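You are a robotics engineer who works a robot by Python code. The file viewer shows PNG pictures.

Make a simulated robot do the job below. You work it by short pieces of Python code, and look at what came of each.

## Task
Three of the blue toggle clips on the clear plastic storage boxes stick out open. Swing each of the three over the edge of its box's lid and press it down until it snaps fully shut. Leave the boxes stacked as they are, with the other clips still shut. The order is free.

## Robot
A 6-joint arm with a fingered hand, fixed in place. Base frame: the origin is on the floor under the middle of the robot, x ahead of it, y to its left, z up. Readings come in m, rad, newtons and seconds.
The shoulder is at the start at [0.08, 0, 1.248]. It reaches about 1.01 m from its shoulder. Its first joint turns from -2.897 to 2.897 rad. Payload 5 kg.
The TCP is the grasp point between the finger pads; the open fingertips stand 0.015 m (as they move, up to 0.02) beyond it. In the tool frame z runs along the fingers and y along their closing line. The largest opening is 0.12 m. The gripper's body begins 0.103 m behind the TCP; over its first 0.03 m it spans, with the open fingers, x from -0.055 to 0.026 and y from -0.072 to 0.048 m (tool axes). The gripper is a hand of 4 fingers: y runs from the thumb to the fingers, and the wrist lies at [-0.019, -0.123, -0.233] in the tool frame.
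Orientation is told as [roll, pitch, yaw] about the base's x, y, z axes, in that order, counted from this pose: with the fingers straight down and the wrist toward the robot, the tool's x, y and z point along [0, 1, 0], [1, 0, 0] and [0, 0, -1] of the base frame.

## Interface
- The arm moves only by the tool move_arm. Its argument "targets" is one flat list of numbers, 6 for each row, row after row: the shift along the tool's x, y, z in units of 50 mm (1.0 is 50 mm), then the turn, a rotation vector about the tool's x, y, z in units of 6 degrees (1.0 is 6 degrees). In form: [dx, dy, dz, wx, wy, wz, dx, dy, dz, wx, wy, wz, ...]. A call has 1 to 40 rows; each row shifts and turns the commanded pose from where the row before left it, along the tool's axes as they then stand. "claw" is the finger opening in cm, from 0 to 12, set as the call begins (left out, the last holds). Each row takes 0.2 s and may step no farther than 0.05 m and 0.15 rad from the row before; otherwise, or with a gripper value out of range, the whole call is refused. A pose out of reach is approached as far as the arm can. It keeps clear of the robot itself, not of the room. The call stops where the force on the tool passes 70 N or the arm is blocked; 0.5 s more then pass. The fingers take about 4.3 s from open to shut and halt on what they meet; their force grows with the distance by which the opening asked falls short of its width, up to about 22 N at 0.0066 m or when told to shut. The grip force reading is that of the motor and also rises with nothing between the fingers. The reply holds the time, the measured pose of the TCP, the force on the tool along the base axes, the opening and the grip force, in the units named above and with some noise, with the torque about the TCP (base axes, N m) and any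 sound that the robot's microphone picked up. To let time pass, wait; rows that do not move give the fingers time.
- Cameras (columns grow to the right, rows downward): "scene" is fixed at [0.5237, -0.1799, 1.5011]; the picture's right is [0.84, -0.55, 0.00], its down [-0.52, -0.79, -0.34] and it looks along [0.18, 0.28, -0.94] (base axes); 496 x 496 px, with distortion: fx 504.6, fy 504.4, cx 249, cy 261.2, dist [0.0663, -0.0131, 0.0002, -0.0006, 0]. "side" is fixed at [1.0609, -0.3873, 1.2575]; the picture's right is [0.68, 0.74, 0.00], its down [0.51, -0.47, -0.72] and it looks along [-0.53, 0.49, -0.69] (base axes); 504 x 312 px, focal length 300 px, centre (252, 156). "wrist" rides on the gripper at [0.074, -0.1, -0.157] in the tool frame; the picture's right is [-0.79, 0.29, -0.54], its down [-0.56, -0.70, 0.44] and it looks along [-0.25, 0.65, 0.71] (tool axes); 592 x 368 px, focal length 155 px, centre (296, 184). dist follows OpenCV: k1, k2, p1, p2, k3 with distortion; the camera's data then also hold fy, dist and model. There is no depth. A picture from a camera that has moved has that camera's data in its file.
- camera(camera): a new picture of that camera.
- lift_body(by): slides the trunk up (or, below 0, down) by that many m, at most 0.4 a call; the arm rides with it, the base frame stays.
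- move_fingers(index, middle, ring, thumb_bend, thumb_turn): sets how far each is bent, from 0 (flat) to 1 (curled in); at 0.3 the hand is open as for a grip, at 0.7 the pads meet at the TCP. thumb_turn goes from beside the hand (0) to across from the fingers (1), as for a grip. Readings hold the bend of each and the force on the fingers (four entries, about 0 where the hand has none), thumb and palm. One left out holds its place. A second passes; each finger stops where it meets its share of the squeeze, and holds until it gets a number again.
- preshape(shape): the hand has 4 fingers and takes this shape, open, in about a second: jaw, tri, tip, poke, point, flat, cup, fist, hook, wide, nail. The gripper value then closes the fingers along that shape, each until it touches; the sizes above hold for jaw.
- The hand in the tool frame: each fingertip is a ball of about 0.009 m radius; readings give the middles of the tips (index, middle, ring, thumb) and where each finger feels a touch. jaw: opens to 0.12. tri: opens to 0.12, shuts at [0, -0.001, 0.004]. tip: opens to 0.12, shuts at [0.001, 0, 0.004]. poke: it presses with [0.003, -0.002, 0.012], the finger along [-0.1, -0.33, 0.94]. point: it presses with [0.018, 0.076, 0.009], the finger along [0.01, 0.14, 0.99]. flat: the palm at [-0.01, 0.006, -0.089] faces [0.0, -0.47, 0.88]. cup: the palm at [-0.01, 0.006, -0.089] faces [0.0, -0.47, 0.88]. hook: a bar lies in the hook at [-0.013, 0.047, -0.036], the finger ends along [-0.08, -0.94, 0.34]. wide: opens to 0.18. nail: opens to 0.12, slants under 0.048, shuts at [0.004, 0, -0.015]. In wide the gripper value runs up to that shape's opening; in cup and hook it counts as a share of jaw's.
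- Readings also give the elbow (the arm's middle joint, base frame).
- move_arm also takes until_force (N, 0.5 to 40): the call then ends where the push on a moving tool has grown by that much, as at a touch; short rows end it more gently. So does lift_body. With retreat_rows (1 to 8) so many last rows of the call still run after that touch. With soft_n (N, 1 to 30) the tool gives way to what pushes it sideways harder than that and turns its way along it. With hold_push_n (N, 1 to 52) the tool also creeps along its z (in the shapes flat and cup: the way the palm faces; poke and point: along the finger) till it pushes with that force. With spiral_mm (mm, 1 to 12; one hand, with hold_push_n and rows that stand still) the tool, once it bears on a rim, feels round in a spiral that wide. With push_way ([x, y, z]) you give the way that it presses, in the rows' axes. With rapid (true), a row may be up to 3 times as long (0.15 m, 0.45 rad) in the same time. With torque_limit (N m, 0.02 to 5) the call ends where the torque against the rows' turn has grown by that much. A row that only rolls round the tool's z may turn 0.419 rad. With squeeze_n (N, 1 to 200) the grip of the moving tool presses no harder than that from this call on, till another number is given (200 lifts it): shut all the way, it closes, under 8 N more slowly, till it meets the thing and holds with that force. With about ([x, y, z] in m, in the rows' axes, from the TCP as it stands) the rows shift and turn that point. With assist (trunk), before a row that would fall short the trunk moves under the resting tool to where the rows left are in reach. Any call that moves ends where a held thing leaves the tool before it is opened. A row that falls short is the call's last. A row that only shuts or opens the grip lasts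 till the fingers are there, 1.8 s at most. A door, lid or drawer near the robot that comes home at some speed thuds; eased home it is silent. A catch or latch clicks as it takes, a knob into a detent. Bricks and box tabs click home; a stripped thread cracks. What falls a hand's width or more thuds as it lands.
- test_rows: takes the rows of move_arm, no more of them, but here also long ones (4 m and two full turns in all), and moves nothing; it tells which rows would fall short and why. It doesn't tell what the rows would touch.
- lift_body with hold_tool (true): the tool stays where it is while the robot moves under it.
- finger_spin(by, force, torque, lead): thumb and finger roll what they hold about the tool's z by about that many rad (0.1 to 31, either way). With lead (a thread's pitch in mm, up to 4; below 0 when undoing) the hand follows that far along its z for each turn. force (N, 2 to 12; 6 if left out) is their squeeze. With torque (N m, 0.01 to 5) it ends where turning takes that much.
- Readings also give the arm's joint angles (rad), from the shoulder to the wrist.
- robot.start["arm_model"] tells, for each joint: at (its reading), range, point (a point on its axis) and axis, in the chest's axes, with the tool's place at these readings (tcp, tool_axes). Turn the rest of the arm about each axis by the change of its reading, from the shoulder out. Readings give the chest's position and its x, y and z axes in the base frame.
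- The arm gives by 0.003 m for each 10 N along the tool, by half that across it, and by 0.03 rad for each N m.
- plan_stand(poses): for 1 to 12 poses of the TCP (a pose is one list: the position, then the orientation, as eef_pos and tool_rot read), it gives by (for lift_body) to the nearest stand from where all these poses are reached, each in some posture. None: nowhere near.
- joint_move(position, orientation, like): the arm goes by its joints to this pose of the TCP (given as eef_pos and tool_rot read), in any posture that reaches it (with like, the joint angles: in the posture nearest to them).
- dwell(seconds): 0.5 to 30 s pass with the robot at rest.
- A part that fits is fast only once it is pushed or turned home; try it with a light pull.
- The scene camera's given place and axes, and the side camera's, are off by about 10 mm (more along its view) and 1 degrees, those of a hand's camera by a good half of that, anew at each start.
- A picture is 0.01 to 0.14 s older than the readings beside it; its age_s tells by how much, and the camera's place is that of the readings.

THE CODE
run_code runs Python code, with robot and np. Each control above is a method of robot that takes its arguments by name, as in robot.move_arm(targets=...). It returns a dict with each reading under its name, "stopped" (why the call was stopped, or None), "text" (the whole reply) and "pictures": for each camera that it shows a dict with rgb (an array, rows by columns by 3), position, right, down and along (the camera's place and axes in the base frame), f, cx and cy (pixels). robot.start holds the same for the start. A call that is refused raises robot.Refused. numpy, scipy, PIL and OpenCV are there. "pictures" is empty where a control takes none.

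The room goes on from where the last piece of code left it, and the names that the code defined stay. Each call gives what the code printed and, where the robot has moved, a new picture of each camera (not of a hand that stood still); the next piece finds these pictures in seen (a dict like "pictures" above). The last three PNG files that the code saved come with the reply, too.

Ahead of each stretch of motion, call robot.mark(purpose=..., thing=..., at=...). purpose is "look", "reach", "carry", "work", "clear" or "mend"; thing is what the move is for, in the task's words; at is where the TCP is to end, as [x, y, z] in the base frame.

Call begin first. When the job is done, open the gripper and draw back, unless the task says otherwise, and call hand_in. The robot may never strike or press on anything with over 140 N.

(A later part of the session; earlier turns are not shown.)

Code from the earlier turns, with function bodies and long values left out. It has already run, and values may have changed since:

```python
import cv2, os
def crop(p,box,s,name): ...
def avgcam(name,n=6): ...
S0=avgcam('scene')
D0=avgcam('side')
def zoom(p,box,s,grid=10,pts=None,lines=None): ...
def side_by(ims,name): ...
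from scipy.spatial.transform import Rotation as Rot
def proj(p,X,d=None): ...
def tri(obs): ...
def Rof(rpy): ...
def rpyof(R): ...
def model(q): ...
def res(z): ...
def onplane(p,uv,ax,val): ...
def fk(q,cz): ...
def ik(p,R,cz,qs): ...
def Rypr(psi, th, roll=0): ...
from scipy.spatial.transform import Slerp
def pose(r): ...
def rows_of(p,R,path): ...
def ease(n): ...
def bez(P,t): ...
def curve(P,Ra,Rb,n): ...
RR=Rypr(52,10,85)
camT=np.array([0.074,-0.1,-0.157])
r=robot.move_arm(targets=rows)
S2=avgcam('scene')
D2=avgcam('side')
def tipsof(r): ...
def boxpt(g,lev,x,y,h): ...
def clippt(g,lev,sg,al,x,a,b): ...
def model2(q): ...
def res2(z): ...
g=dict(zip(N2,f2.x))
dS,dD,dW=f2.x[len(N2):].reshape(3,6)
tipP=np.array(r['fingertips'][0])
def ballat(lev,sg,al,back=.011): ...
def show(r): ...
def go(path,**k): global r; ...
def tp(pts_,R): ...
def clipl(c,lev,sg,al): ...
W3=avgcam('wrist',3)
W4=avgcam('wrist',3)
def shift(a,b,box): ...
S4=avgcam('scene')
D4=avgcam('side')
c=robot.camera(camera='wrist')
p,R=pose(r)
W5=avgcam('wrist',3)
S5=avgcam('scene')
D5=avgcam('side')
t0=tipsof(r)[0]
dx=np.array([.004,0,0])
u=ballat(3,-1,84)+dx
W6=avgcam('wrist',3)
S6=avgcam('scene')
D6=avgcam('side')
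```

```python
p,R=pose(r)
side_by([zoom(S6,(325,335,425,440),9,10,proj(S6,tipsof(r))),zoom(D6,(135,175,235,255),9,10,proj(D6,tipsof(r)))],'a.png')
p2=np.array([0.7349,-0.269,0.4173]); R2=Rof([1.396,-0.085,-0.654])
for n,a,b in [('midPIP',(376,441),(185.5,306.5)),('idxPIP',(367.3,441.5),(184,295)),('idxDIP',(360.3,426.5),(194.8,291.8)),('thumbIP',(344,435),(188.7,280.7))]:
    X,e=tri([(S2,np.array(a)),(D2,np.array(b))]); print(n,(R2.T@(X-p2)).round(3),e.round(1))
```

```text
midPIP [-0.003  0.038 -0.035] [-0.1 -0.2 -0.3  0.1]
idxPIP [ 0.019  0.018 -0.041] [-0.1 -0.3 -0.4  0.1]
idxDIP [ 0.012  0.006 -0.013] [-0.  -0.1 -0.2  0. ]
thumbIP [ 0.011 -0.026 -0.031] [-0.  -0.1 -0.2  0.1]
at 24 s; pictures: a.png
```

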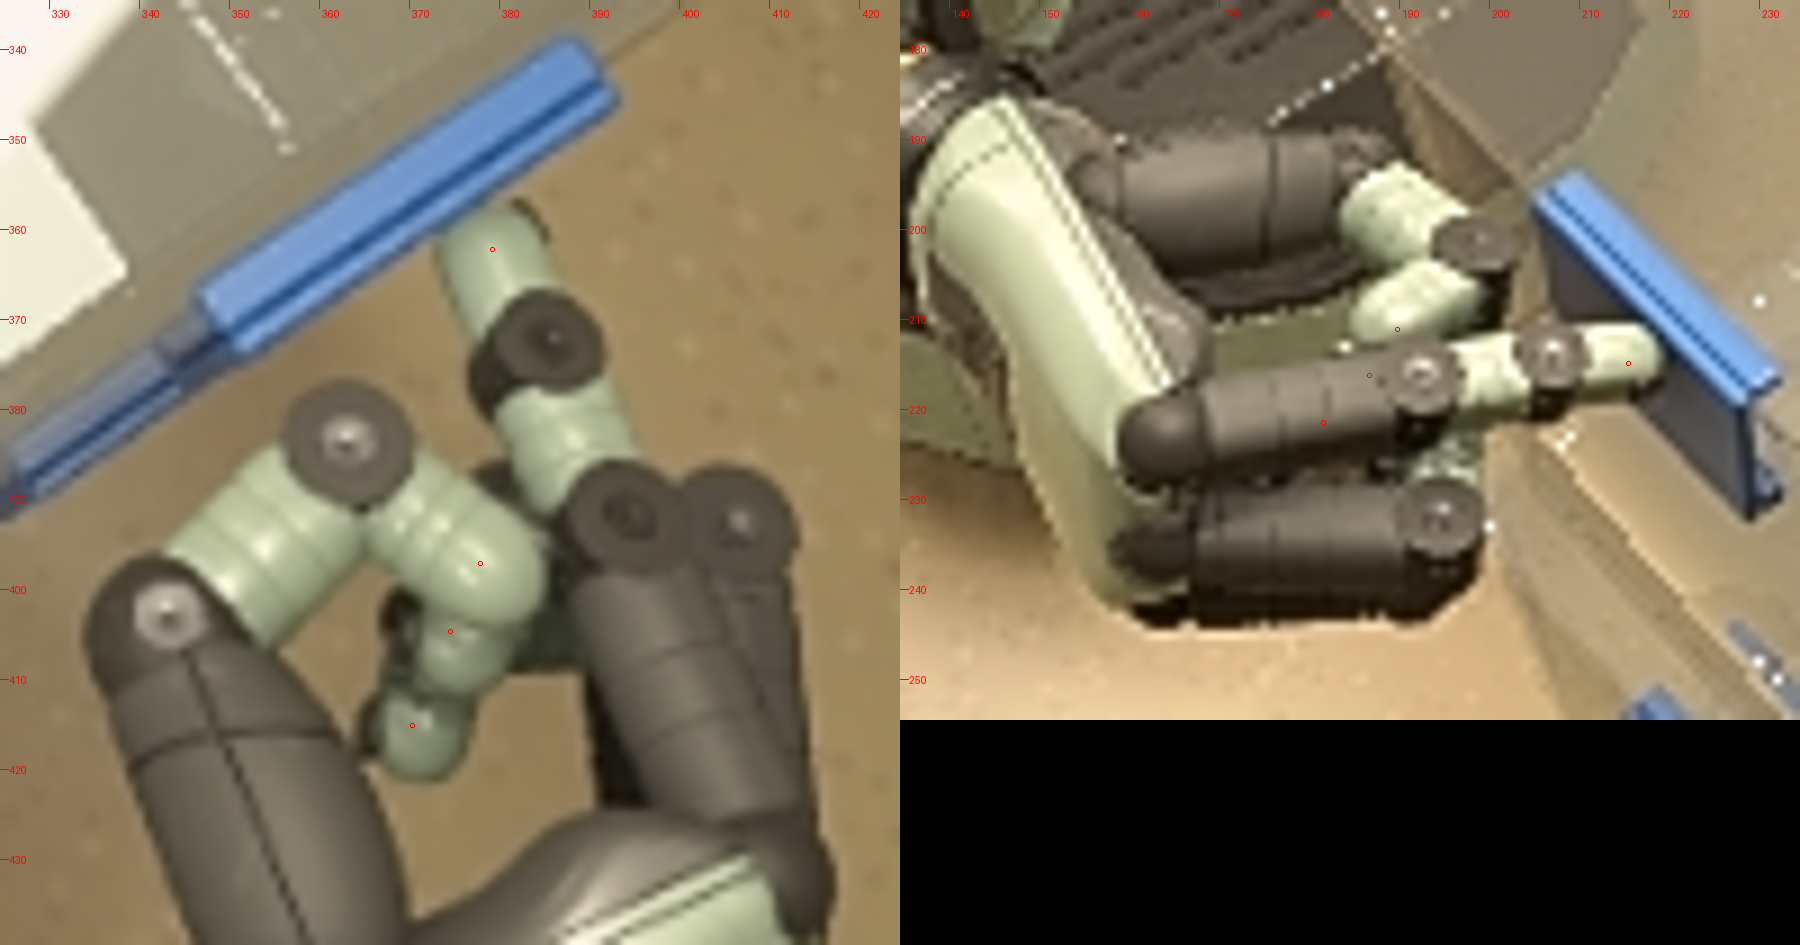

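```python
from scipy.interpolate import CubicSpline
RL=Rypr(-57,8,-70)
offB=np.array([0,.0018,0])
uB=ballat(3,1,84)+offB
t0=tipsof(r)[0]; p,R=pose(r)
wp=np.array([t0,(.748,-.222,.752),(.73,-.19,.805),(.715,-.05,.83),(.715,.12,.83),(.73,.26,.80),(.742,.298,.725),(.747,.283,.672),uB])
s=np.r_[0,np.cumsum(np.linalg.norm(np.diff(wp,axis=0),axis=1))]; cs=CubicSpline(s/s[-1],wp,bc_type='natural')
n=30; ts=ease(n)
sl=Slerp([0,1],Rot.from_matrix([R,RL]))
def sm(x): x=np.clip(x,0,1); return .6*x+.4*(3*x*x-2*x**3)
path=[]
for i,t in enumerate(ts):
    Rm=sl(sm((i+1-1.5)/(n-6.5))).as_matrix(); path.append((cs(t)-Rm@tipP,Rm))
sph=[(tipP,.009),((.002,-.026,-.031),.014),((-.012,.008,-.035),.012),((-.034,.004,-.043),.012),((-.012,.038,-.035),.013),((-.035,.036,-.042),.013),((0,-.048,-.06),.016),((0,-.045,-.11),.028),((-.02,.01,-.11),.045),((-.02,-.04,-.15),.05),((-.019,-.08,-.18),.05),((-.019,-.123,-.233),.06),(camT,.035)]
def dbox(X,lo,hi): return np.linalg.norm(np.maximum(0,np.maximum(np.array(lo)-X,X-np.array(hi))))
def clear(a,b,js):
    c=[(a+b@np.array(x),rad) for x,rad in sph]+[(js[3]*(1-t)+js[5]*t,.06) for t in (0,.33,.66)]
    d=[min(dbox(X,(.602,-.183,0),(.897,.214,.733)),dbox(X,(.708,.2,.685),(.79,.259,.708)),dbox(X,(.706,-.19,.685),(.79,-.17,.741)))-rad for X,rad in c]
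    return round(min(d),3),int(np.argmin(d))
q=np.array(r['joint angles'])
for a,b in path+tp([ballat(3,1,a)+offB for a in (70,50,30,0)],RL):
    q,e=ik(a,b,r['chest position'][2],q); print((a+b@tipP).round(3),q.round(2),round(e,4),clear(a,b,fk(q,r['chest position'][2])[2]))
rows=rows_of(p,R,path); rr=np.array(rows).reshape(-1,6); print(np.linalg.norm(rr[:,3:],axis=1).max()*np.radians(6),np.linalg.norm(rr[:,:3],axis=1).max()*.05)
print(robot.test_rows(targets=rows)['text'])
```

```text
[ 0.752 -0.206  0.737] [ 0.64  0.58  0.    1.73  1.01 -1.16  0.73] 0.0 (np.float64(0.007), 0)
[ 0.75  -0.217  0.745] [ 0.65  0.61  0.    1.73  1.01 -1.18  0.71] 0.0 (np.float64(0.018), 0)
[ 0.747 -0.223  0.756] [ 0.66  0.64  0.    1.75  0.98 -1.22  0.68] 0.0 (np.float64(0.027), 0)
[ 0.742 -0.221  0.771] [ 0.66  0.67  0.    1.79  0.92 -1.27  0.67] 0.0 (np.float64(0.034), 0)
[ 0.736 -0.208  0.789] [ 0.64  0.69  0.    1.86  0.85 -1.33  0.67] 0.0 (np.float64(0.042), 0)
[ 0.729 -0.188  0.807] [ 0.6   0.71  0.    1.94  0.77 -1.4   0.67] 0.0 (np.float64(0.057), 0)
[ 0.724 -0.165  0.82 ] [ 0.56  0.73  0.    2.02  0.68 -1.48  0.65] 0.0 (np.float64(0.068), 3)
[ 0.72  -0.139  0.828] [ 0.49  0.75  0.    2.09  0.57 -1.54  0.61] 0.0 (np.float64(0.079), 3)
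[ 0.718 -0.112  0.831] [ 0.41  0.76  0.    2.15  0.45 -1.61  0.55] 0.0 (np.float64(0.089), 0)
[ 0.716 -0.083  0.831] [ 0.32  0.77  0.    2.2   0.32 -1.66  0.46] 0.0 (np.float64(0.089), 0)
[ 0.715 -0.053  0.83 ] [ 0.21  0.78  0.    2.24  0.17 -1.7   0.36] 0.0 (np.float64(0.088), 0)
[ 0.714 -0.022  0.829] [ 0.09  0.78  0.    2.26  0.01 -1.72  0.25] 0.0 (np.float64(0.087), 0)
[0.714 0.009 0.829] [-0.03  0.78  0.    2.26 -0.16 -1.72  0.12] 0.0 (np.float64(0.087), 0)
[0.713 0.041 0.829] [-0.16  0.79  0.    2.25 -0.32 -1.7   0.01] 0.0 (np.float64(0.087), 0)
[0.714 0.073 0.83 ] [-0.28  0.79  0.    2.21 -0.48 -1.66 -0.1 ] 0.0 (np.float64(0.088), 0)
[0.714 0.106 0.83 ] [-0.39  0.79  0.    2.16 -0.63 -1.6  -0.18] 0.0 (np.float64(0.088), 0)
[0.716 0.14  0.83 ] [-0.49  0.8   0.    2.08 -0.76 -1.54 -0.24] 0.0 (np.float64(0.088), 0)
[0.719 0.173 0.828] [-0.57  0.8   0.    2.   -0.88 -1.48 -0.28] 0.0 (np.float64(0.086), 0)
[0.722 0.205 0.824] [-0.64  0.81  0.    1.9  -0.99 -1.42 -0.3 ] 0.0 (np.float64(0.081), 1)
[0.725 0.233 0.815] [-0.69  0.81  0.    1.8  -1.08 -1.37 -0.31] 0.0 (np.float64(0.075), 0)
[0.729 0.257 0.802] [-0.73  0.8   0.    1.7  -1.17 -1.32 -0.3 ] 0.0 (np.float64(0.072), 0)
[0.734 0.276 0.784] [-0.76  0.79  0.    1.61 -1.25 -1.28 -0.28] 0.0 (np.float64(0.069), 0)
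[0.738 0.289 0.761] [-0.78  0.77  0.    1.53 -1.32 -1.24 -0.25] 0.0 (np.float64(0.052), 0)
[0.741 0.297 0.736] [-0.78  0.75  0.    1.46 -1.38 -1.21 -0.22] 0.0 (np.float64(0.038), 0)
[0.743 0.298 0.709] [-0.79  0.72  0.    1.4  -1.44 -1.19 -0.19] 0.0 (np.float64(0.03), 0)
[0.745 0.294 0.687] [-0.78  0.69  0.    1.38 -1.46 -1.18 -0.14] 0.0 (np.float64(0.026), 0)
[0.747 0.285 0.673] [-0.77  0.66  0.    1.39 -1.46 -1.16 -0.13] 0.0 (np.float64(0.02), 0)
[0.748 0.272 0.67 ] [-0.75  0.64  0.    1.42 -1.44 -1.15 -0.14] 0.0 (np.float64(0.011), 0)
[0.749 0.259 0.672] [-0.73  0.62  0.    1.46 -1.42 -1.14 -0.16] 0.0 (np.float64(0.004), 0)
[0.75  0.247 0.675] [-0.72  0.61  0.    1.49 -1.41 -1.13 -0.19] 0.0 (np.float64(-0.0), 1)
[0.75  0.25  0.685] [-0.72  0.63  0.    1.5  -1.4  -1.13 -0.21] 0.0 (np.float64(-0.009), 0)
[0.75 0.25 0.7 ] [-0.72  0.64  0.    1.52 -1.38 -1.14 -0.24] 0.0 (np.float64(-0.009), 0)
[0.75  0.245 0.714] [-0.71  0.65  0.    1.55 -1.36 -1.14 -0.29] 0.0 (np.float64(-0.011), 1)
[0.75  0.229 0.729] [-0.69  0.65  0.    1.6  -1.32 -1.14 -0.35] 0.0 (np.float64(0.004), 1)
0.13488301135889727 0.034171895299266467
every row is in reach
fingertips at the last pose, as now bent (base frame): [[0.748, 0.247, 0.673], [0.708, 0.288, 0.694], [0.695, 0.288, 0.713], [0.717, 0.29, 0.675]]
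at 24 s; pictures: scene, wrist, side
```

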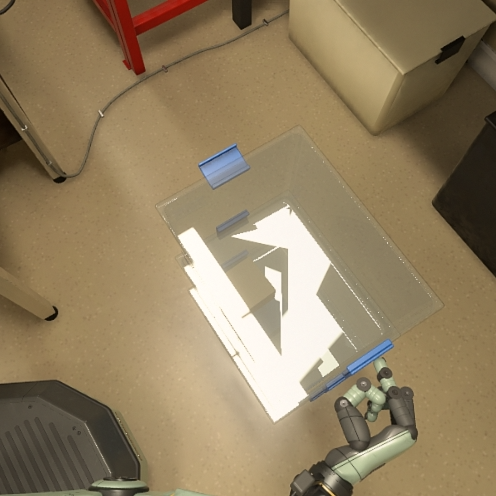

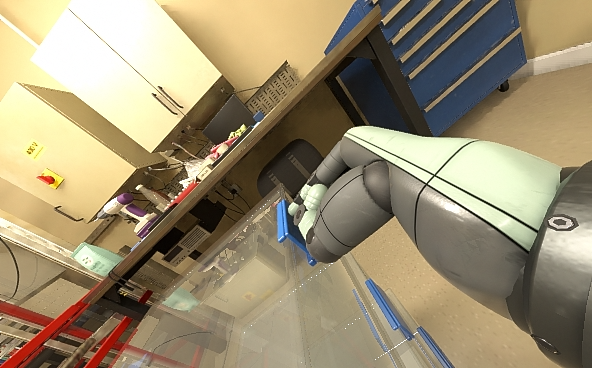

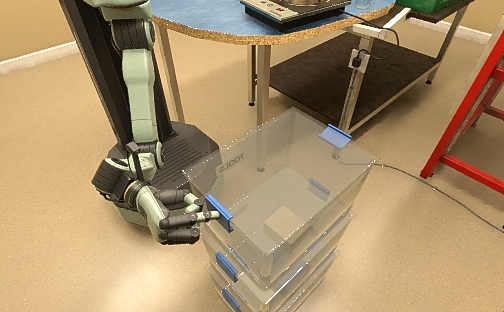

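```python
path=[(a+np.array([0,0,-.004])*np.clip((i-22)/5,0,1),b) for i,(a,b) in enumerate(path)]
robot.mark(purpose='reach',thing='open clip on the left of the top box',at=path[-1][0].tolist())
go(path)
W7=avgcam('wrist',3); W7['d']=dW
S7=avgcam('scene'); D7=avgcam('side'); S7['d']=dS; D7['d']=dD
t7=tipsof(r)
side_by([zoom(W7,(245,160,345,280),7,10,None,clipl(W7,3,1,74)),zoom(S7,(175,115,260,200),8,10,proj(S7,t7),clipl(S7,3,1,74)),zoom(D7,(295,100,360,160),9,10,proj(D7,t7),clipl(D7,3,1,74))],'a.png')
side_by([zoom(D7,(190,185,260,312),8,10),zoom(S7,(300,330,400,410),9,10)],'b.png')
```

```text
t 30.7 tip [0.7483 0.2475 0.6704] F [-0.3, -0.3, 0.4] ff [0.0, 0.0, 0.0, 0.0, 0.1, 0.0] bend [0.71, 0.93, 0.95, 1.0, 1.0] stop None
   torque: [0.01, 0.0, 0.0]
   joints allow a turn about the tool's z of: [1.222, -2.094]
at 31 s; pictures: scene, wrist, side, a.png, b.png
```

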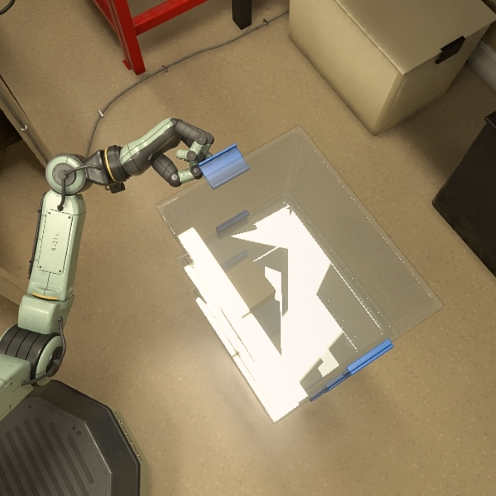

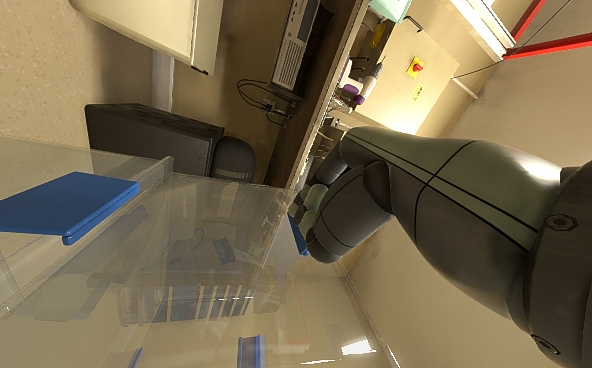

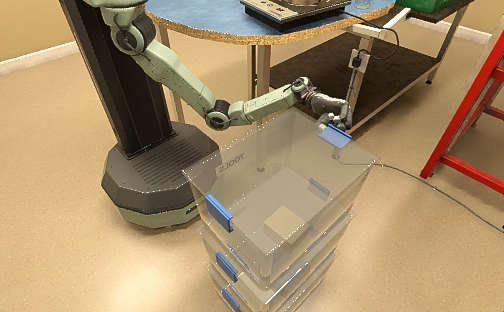

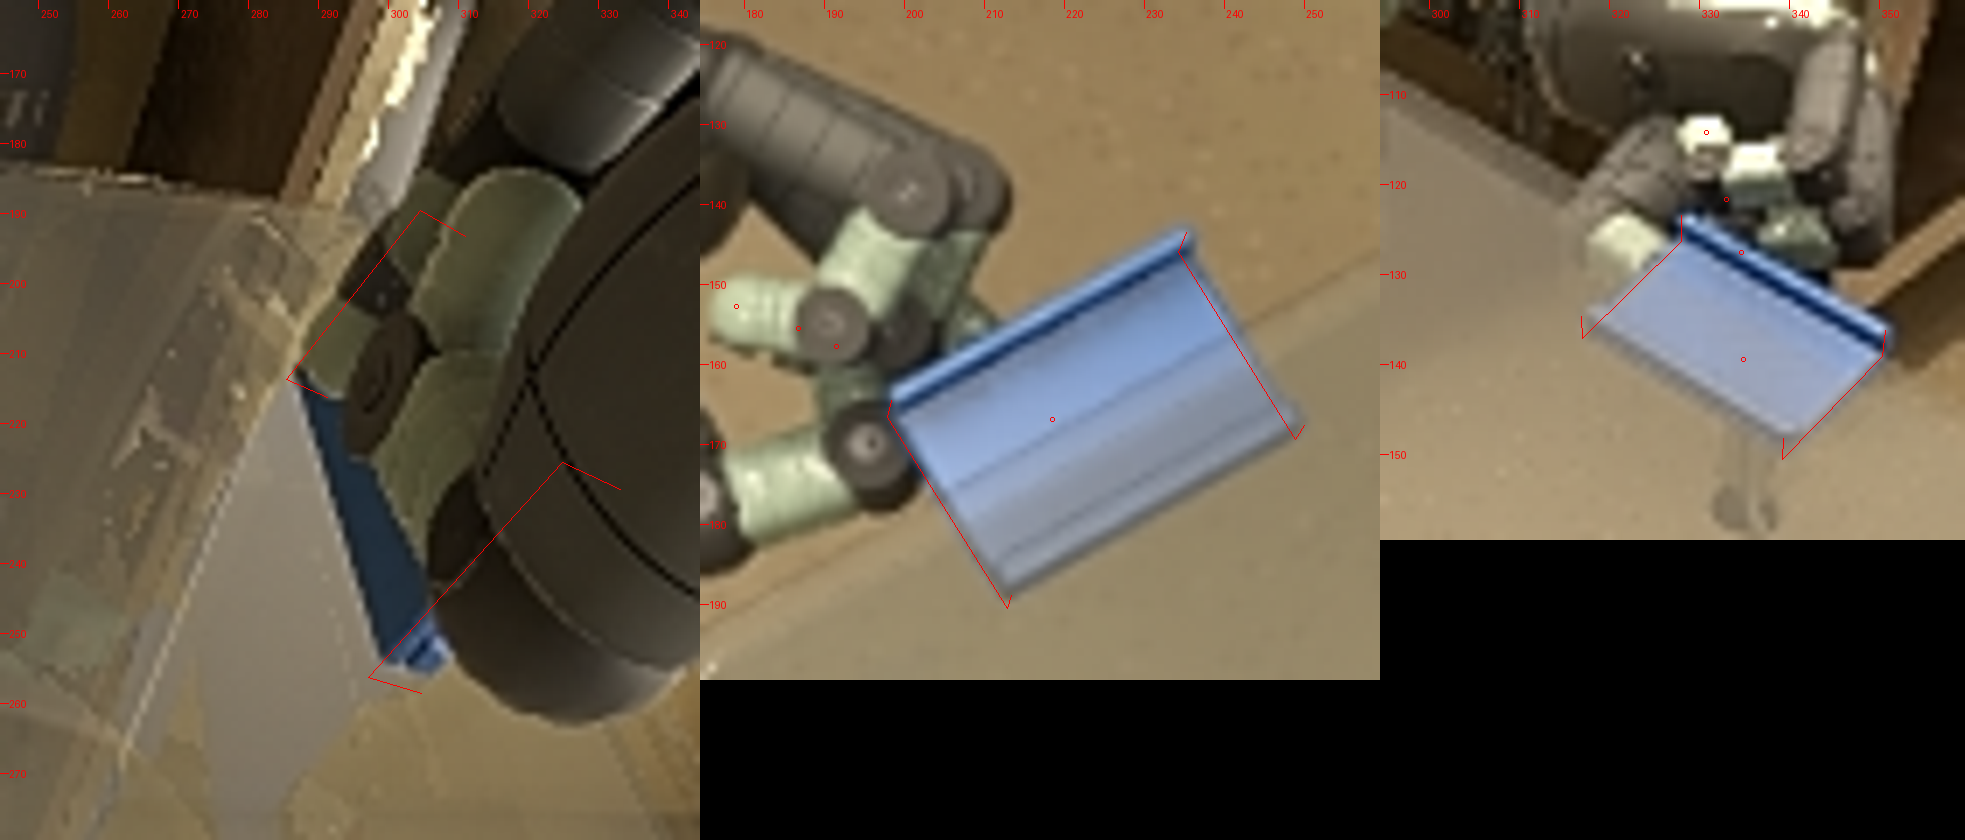

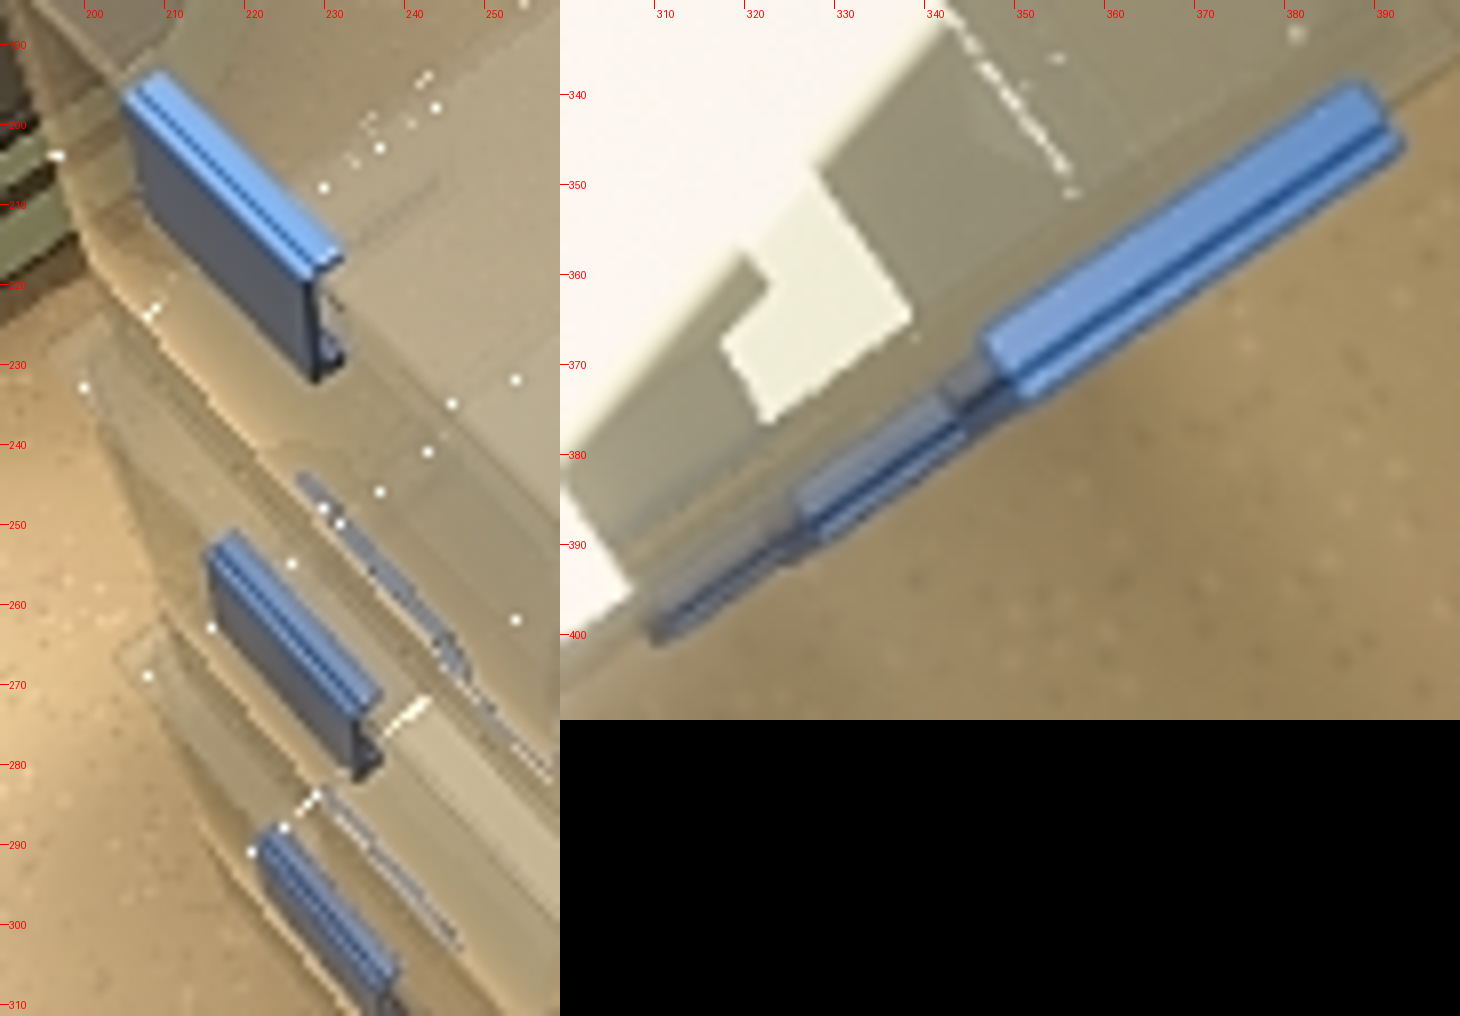

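```python
ob=offB+[-.005,0,0]
e=ballat(3,1,0)+ob+[0,-.002,0]
robot.mark(purpose='work',thing='open clip on the left of the top box',at=(e-RL@tipP).tolist())
go(tp([ballat(3,1,a)+ob for a in np.linspace(84,0,15)]+[e,e,e],RL),until_force=5)
W8=avgcam('wrist',3); W8['d']=dW
S8=avgcam('scene'); D8=avgcam('side'); S8['d']=dS; D8['d']=dD
print('A',shift(S7,S8,(345,333,398,378)),shift(D7,D8,(200,188,238,236)),'C',shift(D7,D8,(210,247,242,285)))
t8=tipsof(r)
side_by([zoom(W8,(245,160,345,280),7,10,None,clipl(W8,3,1,0)),zoom(S8,(185,125,270,240),8,10,proj(S8,t8),clipl(S8,3,1,0)+clipl(S8,2,1,0)),zoom(D8,(295,100,360,205),8,10,proj(D8,t8),clipl(D8,3,1,0)+clipl(D8,2,1,0))],'a.png')
```

```text
t 34.4 tip [0.7468 0.2279 0.7276] F [-0.5, 1.6, -0.4] ff [1.2, 0.1, 0.0, 0.1, 0.0, 0.0] bend [0.71, 0.93, 0.95, 1.0, 1.0] stop None
   mean force: [-0.51, 1.14, 0.03]
   torque: [0.03, -0.01, 0.04]
   touch: [[0.0013, -0.0021, 0.0102], -, -, -]
   joints allow a turn about the tool's z of: [1.571, -1.92]
   heard: click
A [1.53 2.06] [-1.32  0.92] C [-0.16  0.26]
at 34 s; pictures: scene, wrist, side, a.png
```

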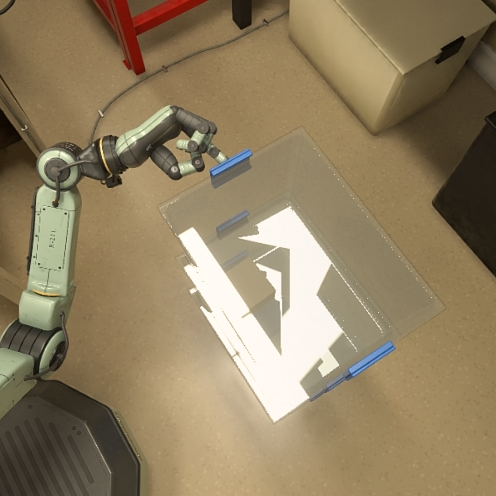

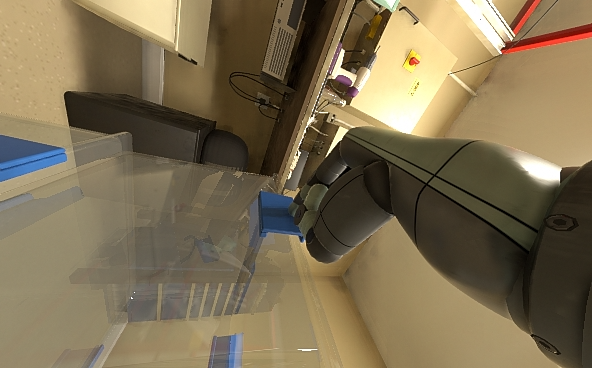

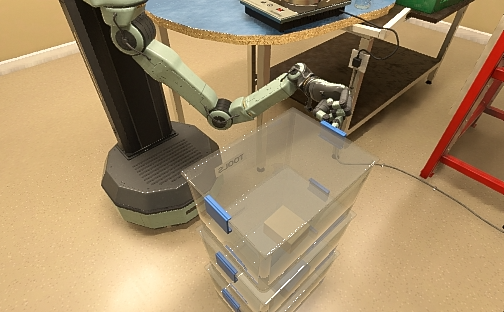

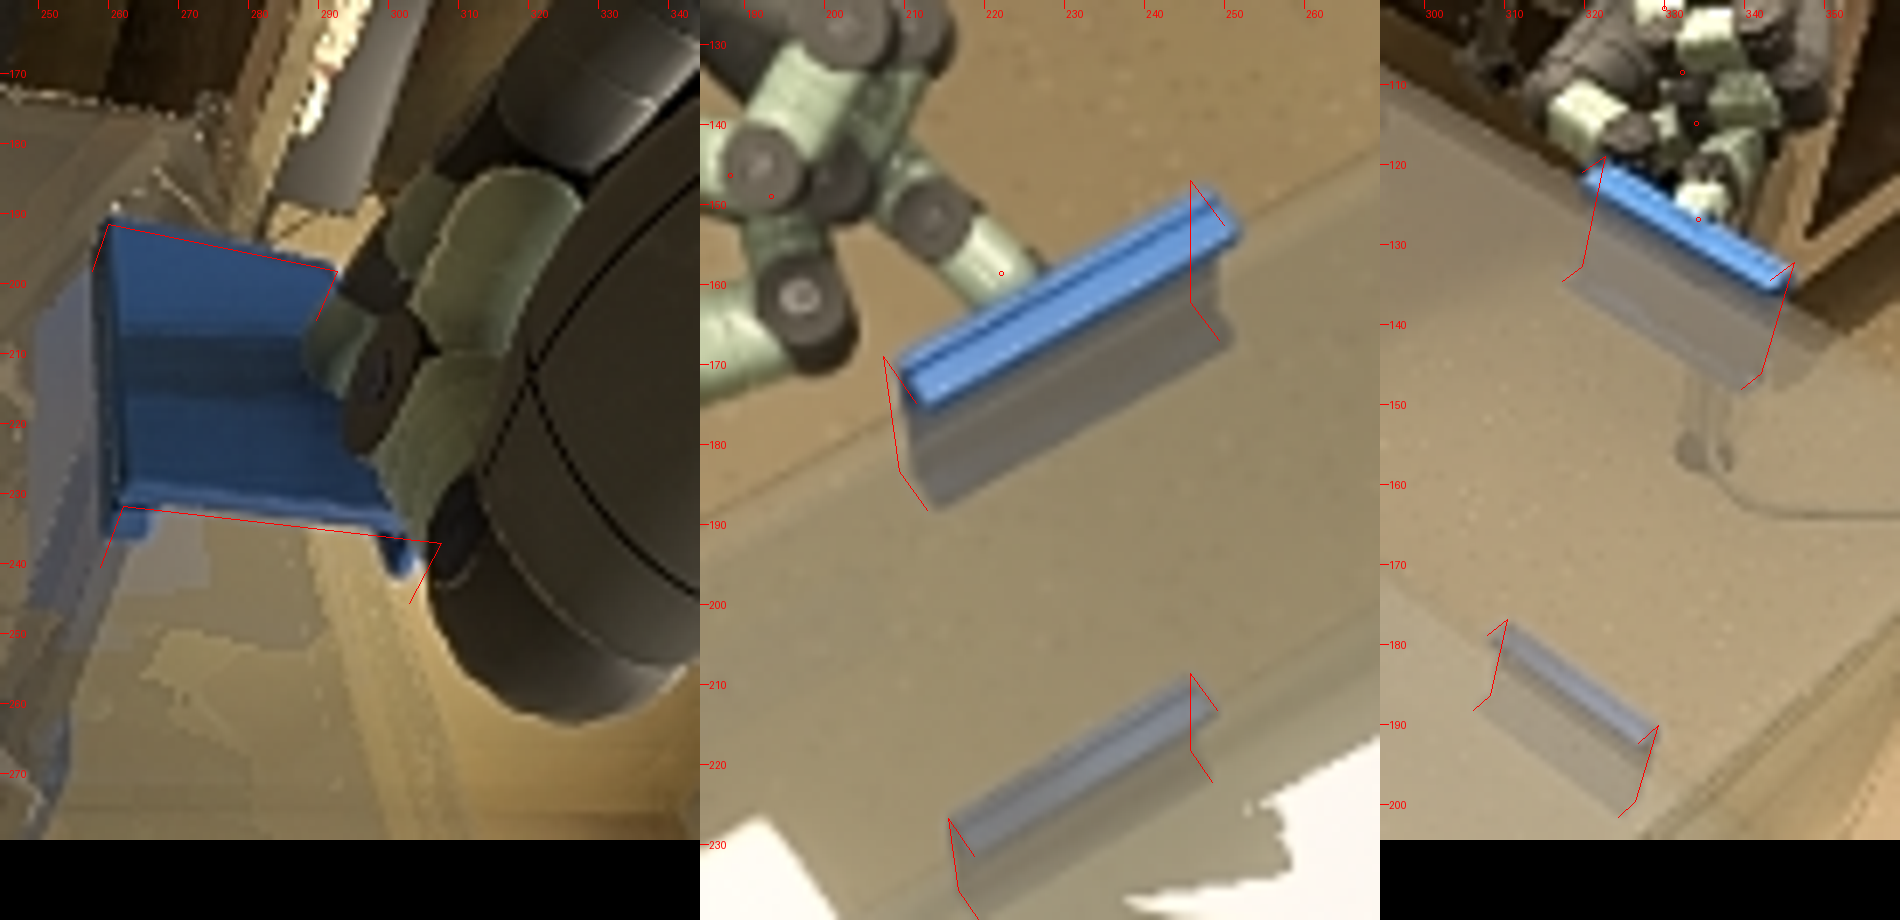

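```python
t0=tipsof(r)[0]; e=np.array([.68,.31,.84])
robot.mark(purpose='clear',thing='storage boxes',at=(e-RL@tipP).tolist())
go(tp([bez([t0,t0+[-.005,.06,.005],e],t) for t in ease(7)],RL))
r=robot.preshape(shape='jaw'); show(r); print(r['grip_width'])
S9=avgcam('scene'); D9=avgcam('side'); S9['d']=dS; D9['d']=dD
print('B after release',shift(S8,S9,(228,143,256,172)),'A',shift(S8,S9,(345,333,398,378)))
side_by([zoom(S9,(195,135,265,280),7,10),zoom(S9,(300,330,400,410),8,10)],'a.png')
zoom(D9,(170,95,390,312),5,20).save('b.png')
# outer span of the two top clips against the model's shut span
zt=g['z0']+3*g['H']+g['hh']+g['L']
def outer(box,sg):
    x=S9['rgb'][box[1]:box[3],box[0]:box[2]].astype(int); v,u=np.nonzero((x[...,2]-x[...,0]>45))
    X=np.array([onplane(S9,(a+box[0],b+box[1]),2,zt) for a,b in zip(u[::2],v[::2])]); return X.mean(0)
a=outer((347,335,400,380),-1); b=outer((205,143,256,180),1); print(a,b,b[1]-a[1],2*(g['hs']+g['t']-g['lip']/2))
```

```text
t 36.2 tip [0.6805 0.3081 0.8387] F [-0.5, -0.3, 0.0] ff [0.1, 0.1, 0.1, 0.0, 0.0, 0.0] bend [0.71, 0.93, 0.95, 1.0, 1.0] stop None
   torque: [-0.01, 0.0, -0.02]
   joints allow a turn about the tool's z of: [1.571, -1.396]
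t 37.1 tip [0.7345 0.3378 0.8575] F [0.2, 1.0, -1.2] ff [0.1, 0.0, 0.1, 0.0, 0.1, 0.0] bend [0.31, 0.32, 0.35, 0.33, 0.98] stop None
   torque: [0.01, 0.04, 0.0]
0.113
B after release [-0.03  0.03] A [-0.05 -0.02]
[ 0.7439234  -0.18515756  0.74003824] [0.75180349 0.20793313 0.74003824] 0.3930906976309066 0.3952317981586601
at 37 s; pictures: scene, wrist, side, a.png, b.png
```

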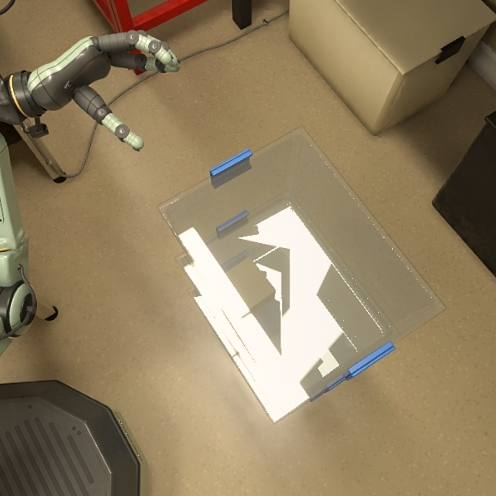

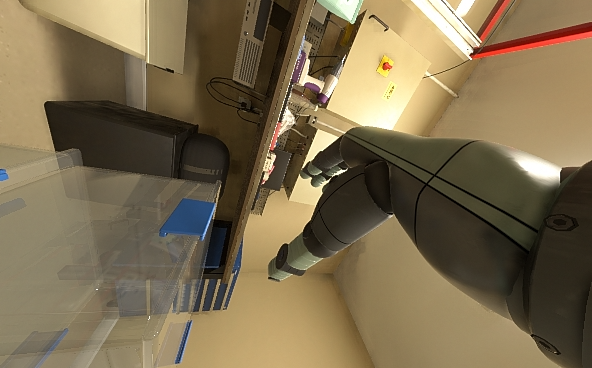

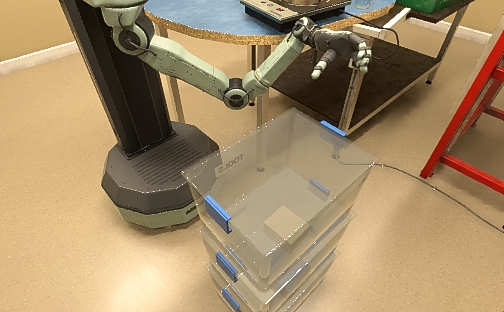

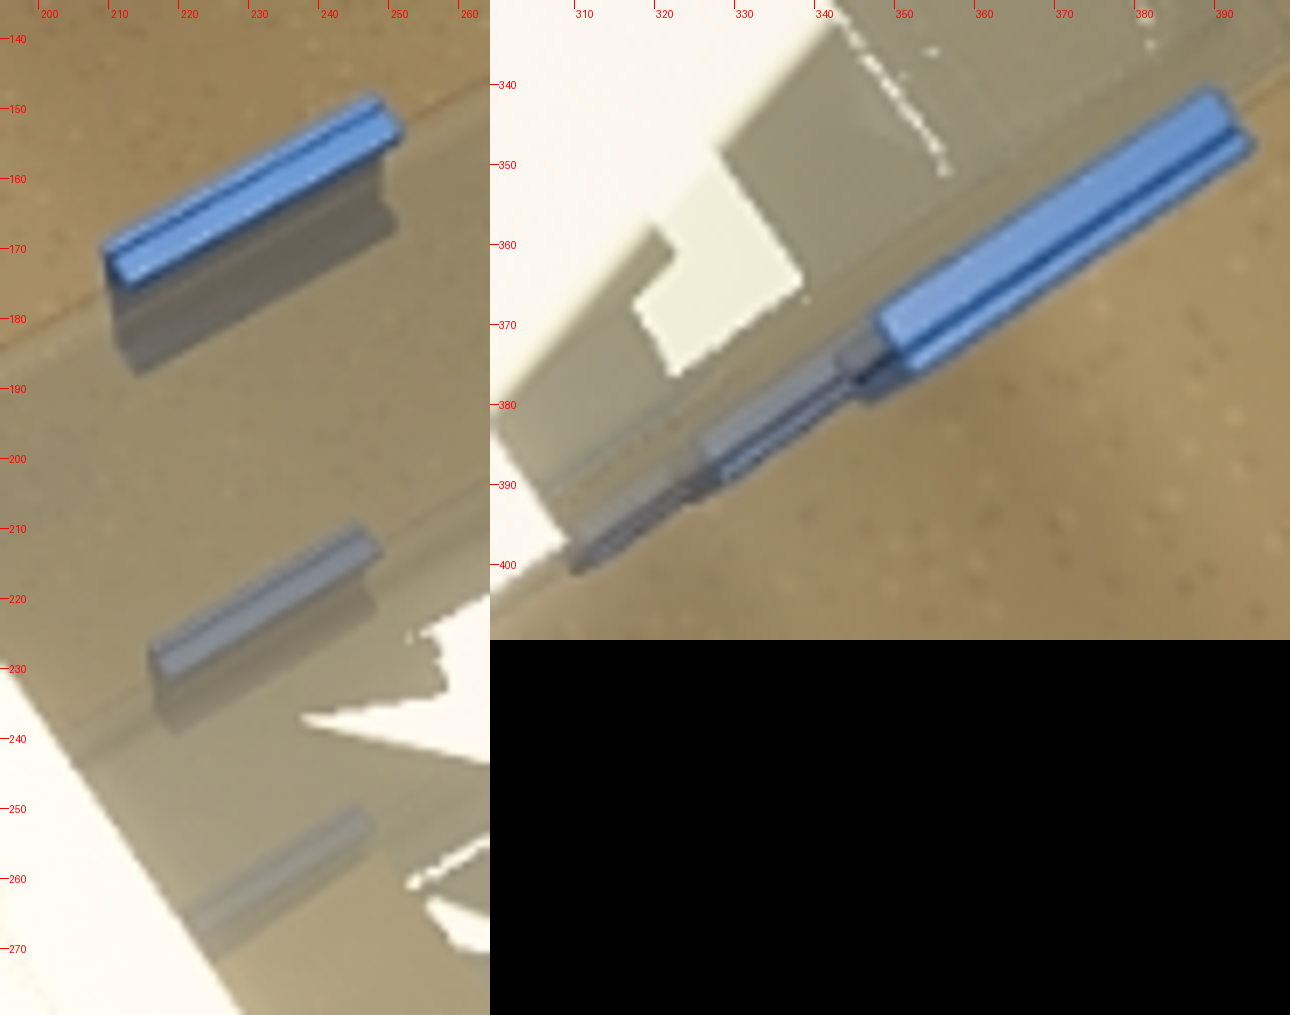

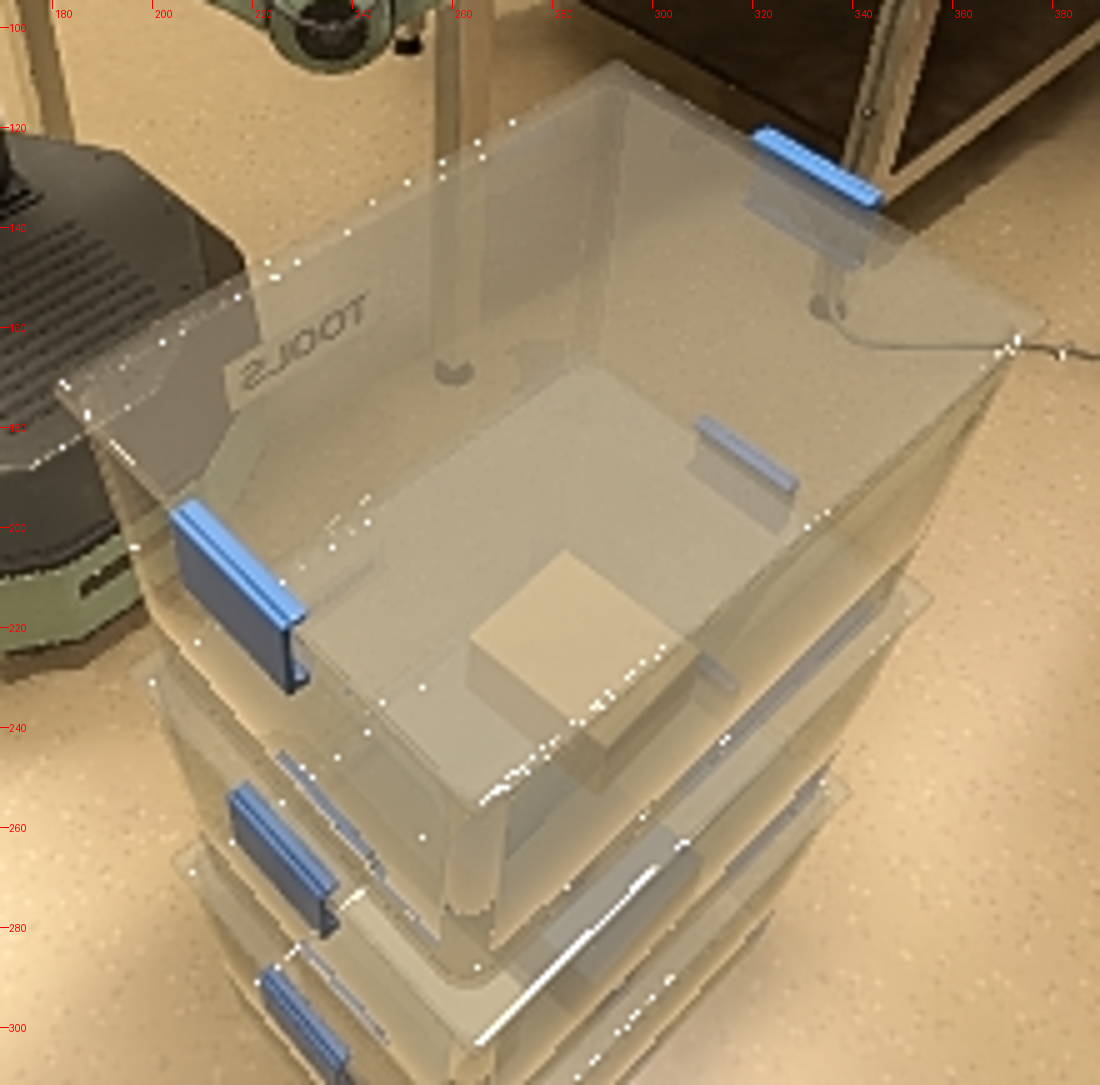

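Request:
hand_in()

```text
Handed in.
```

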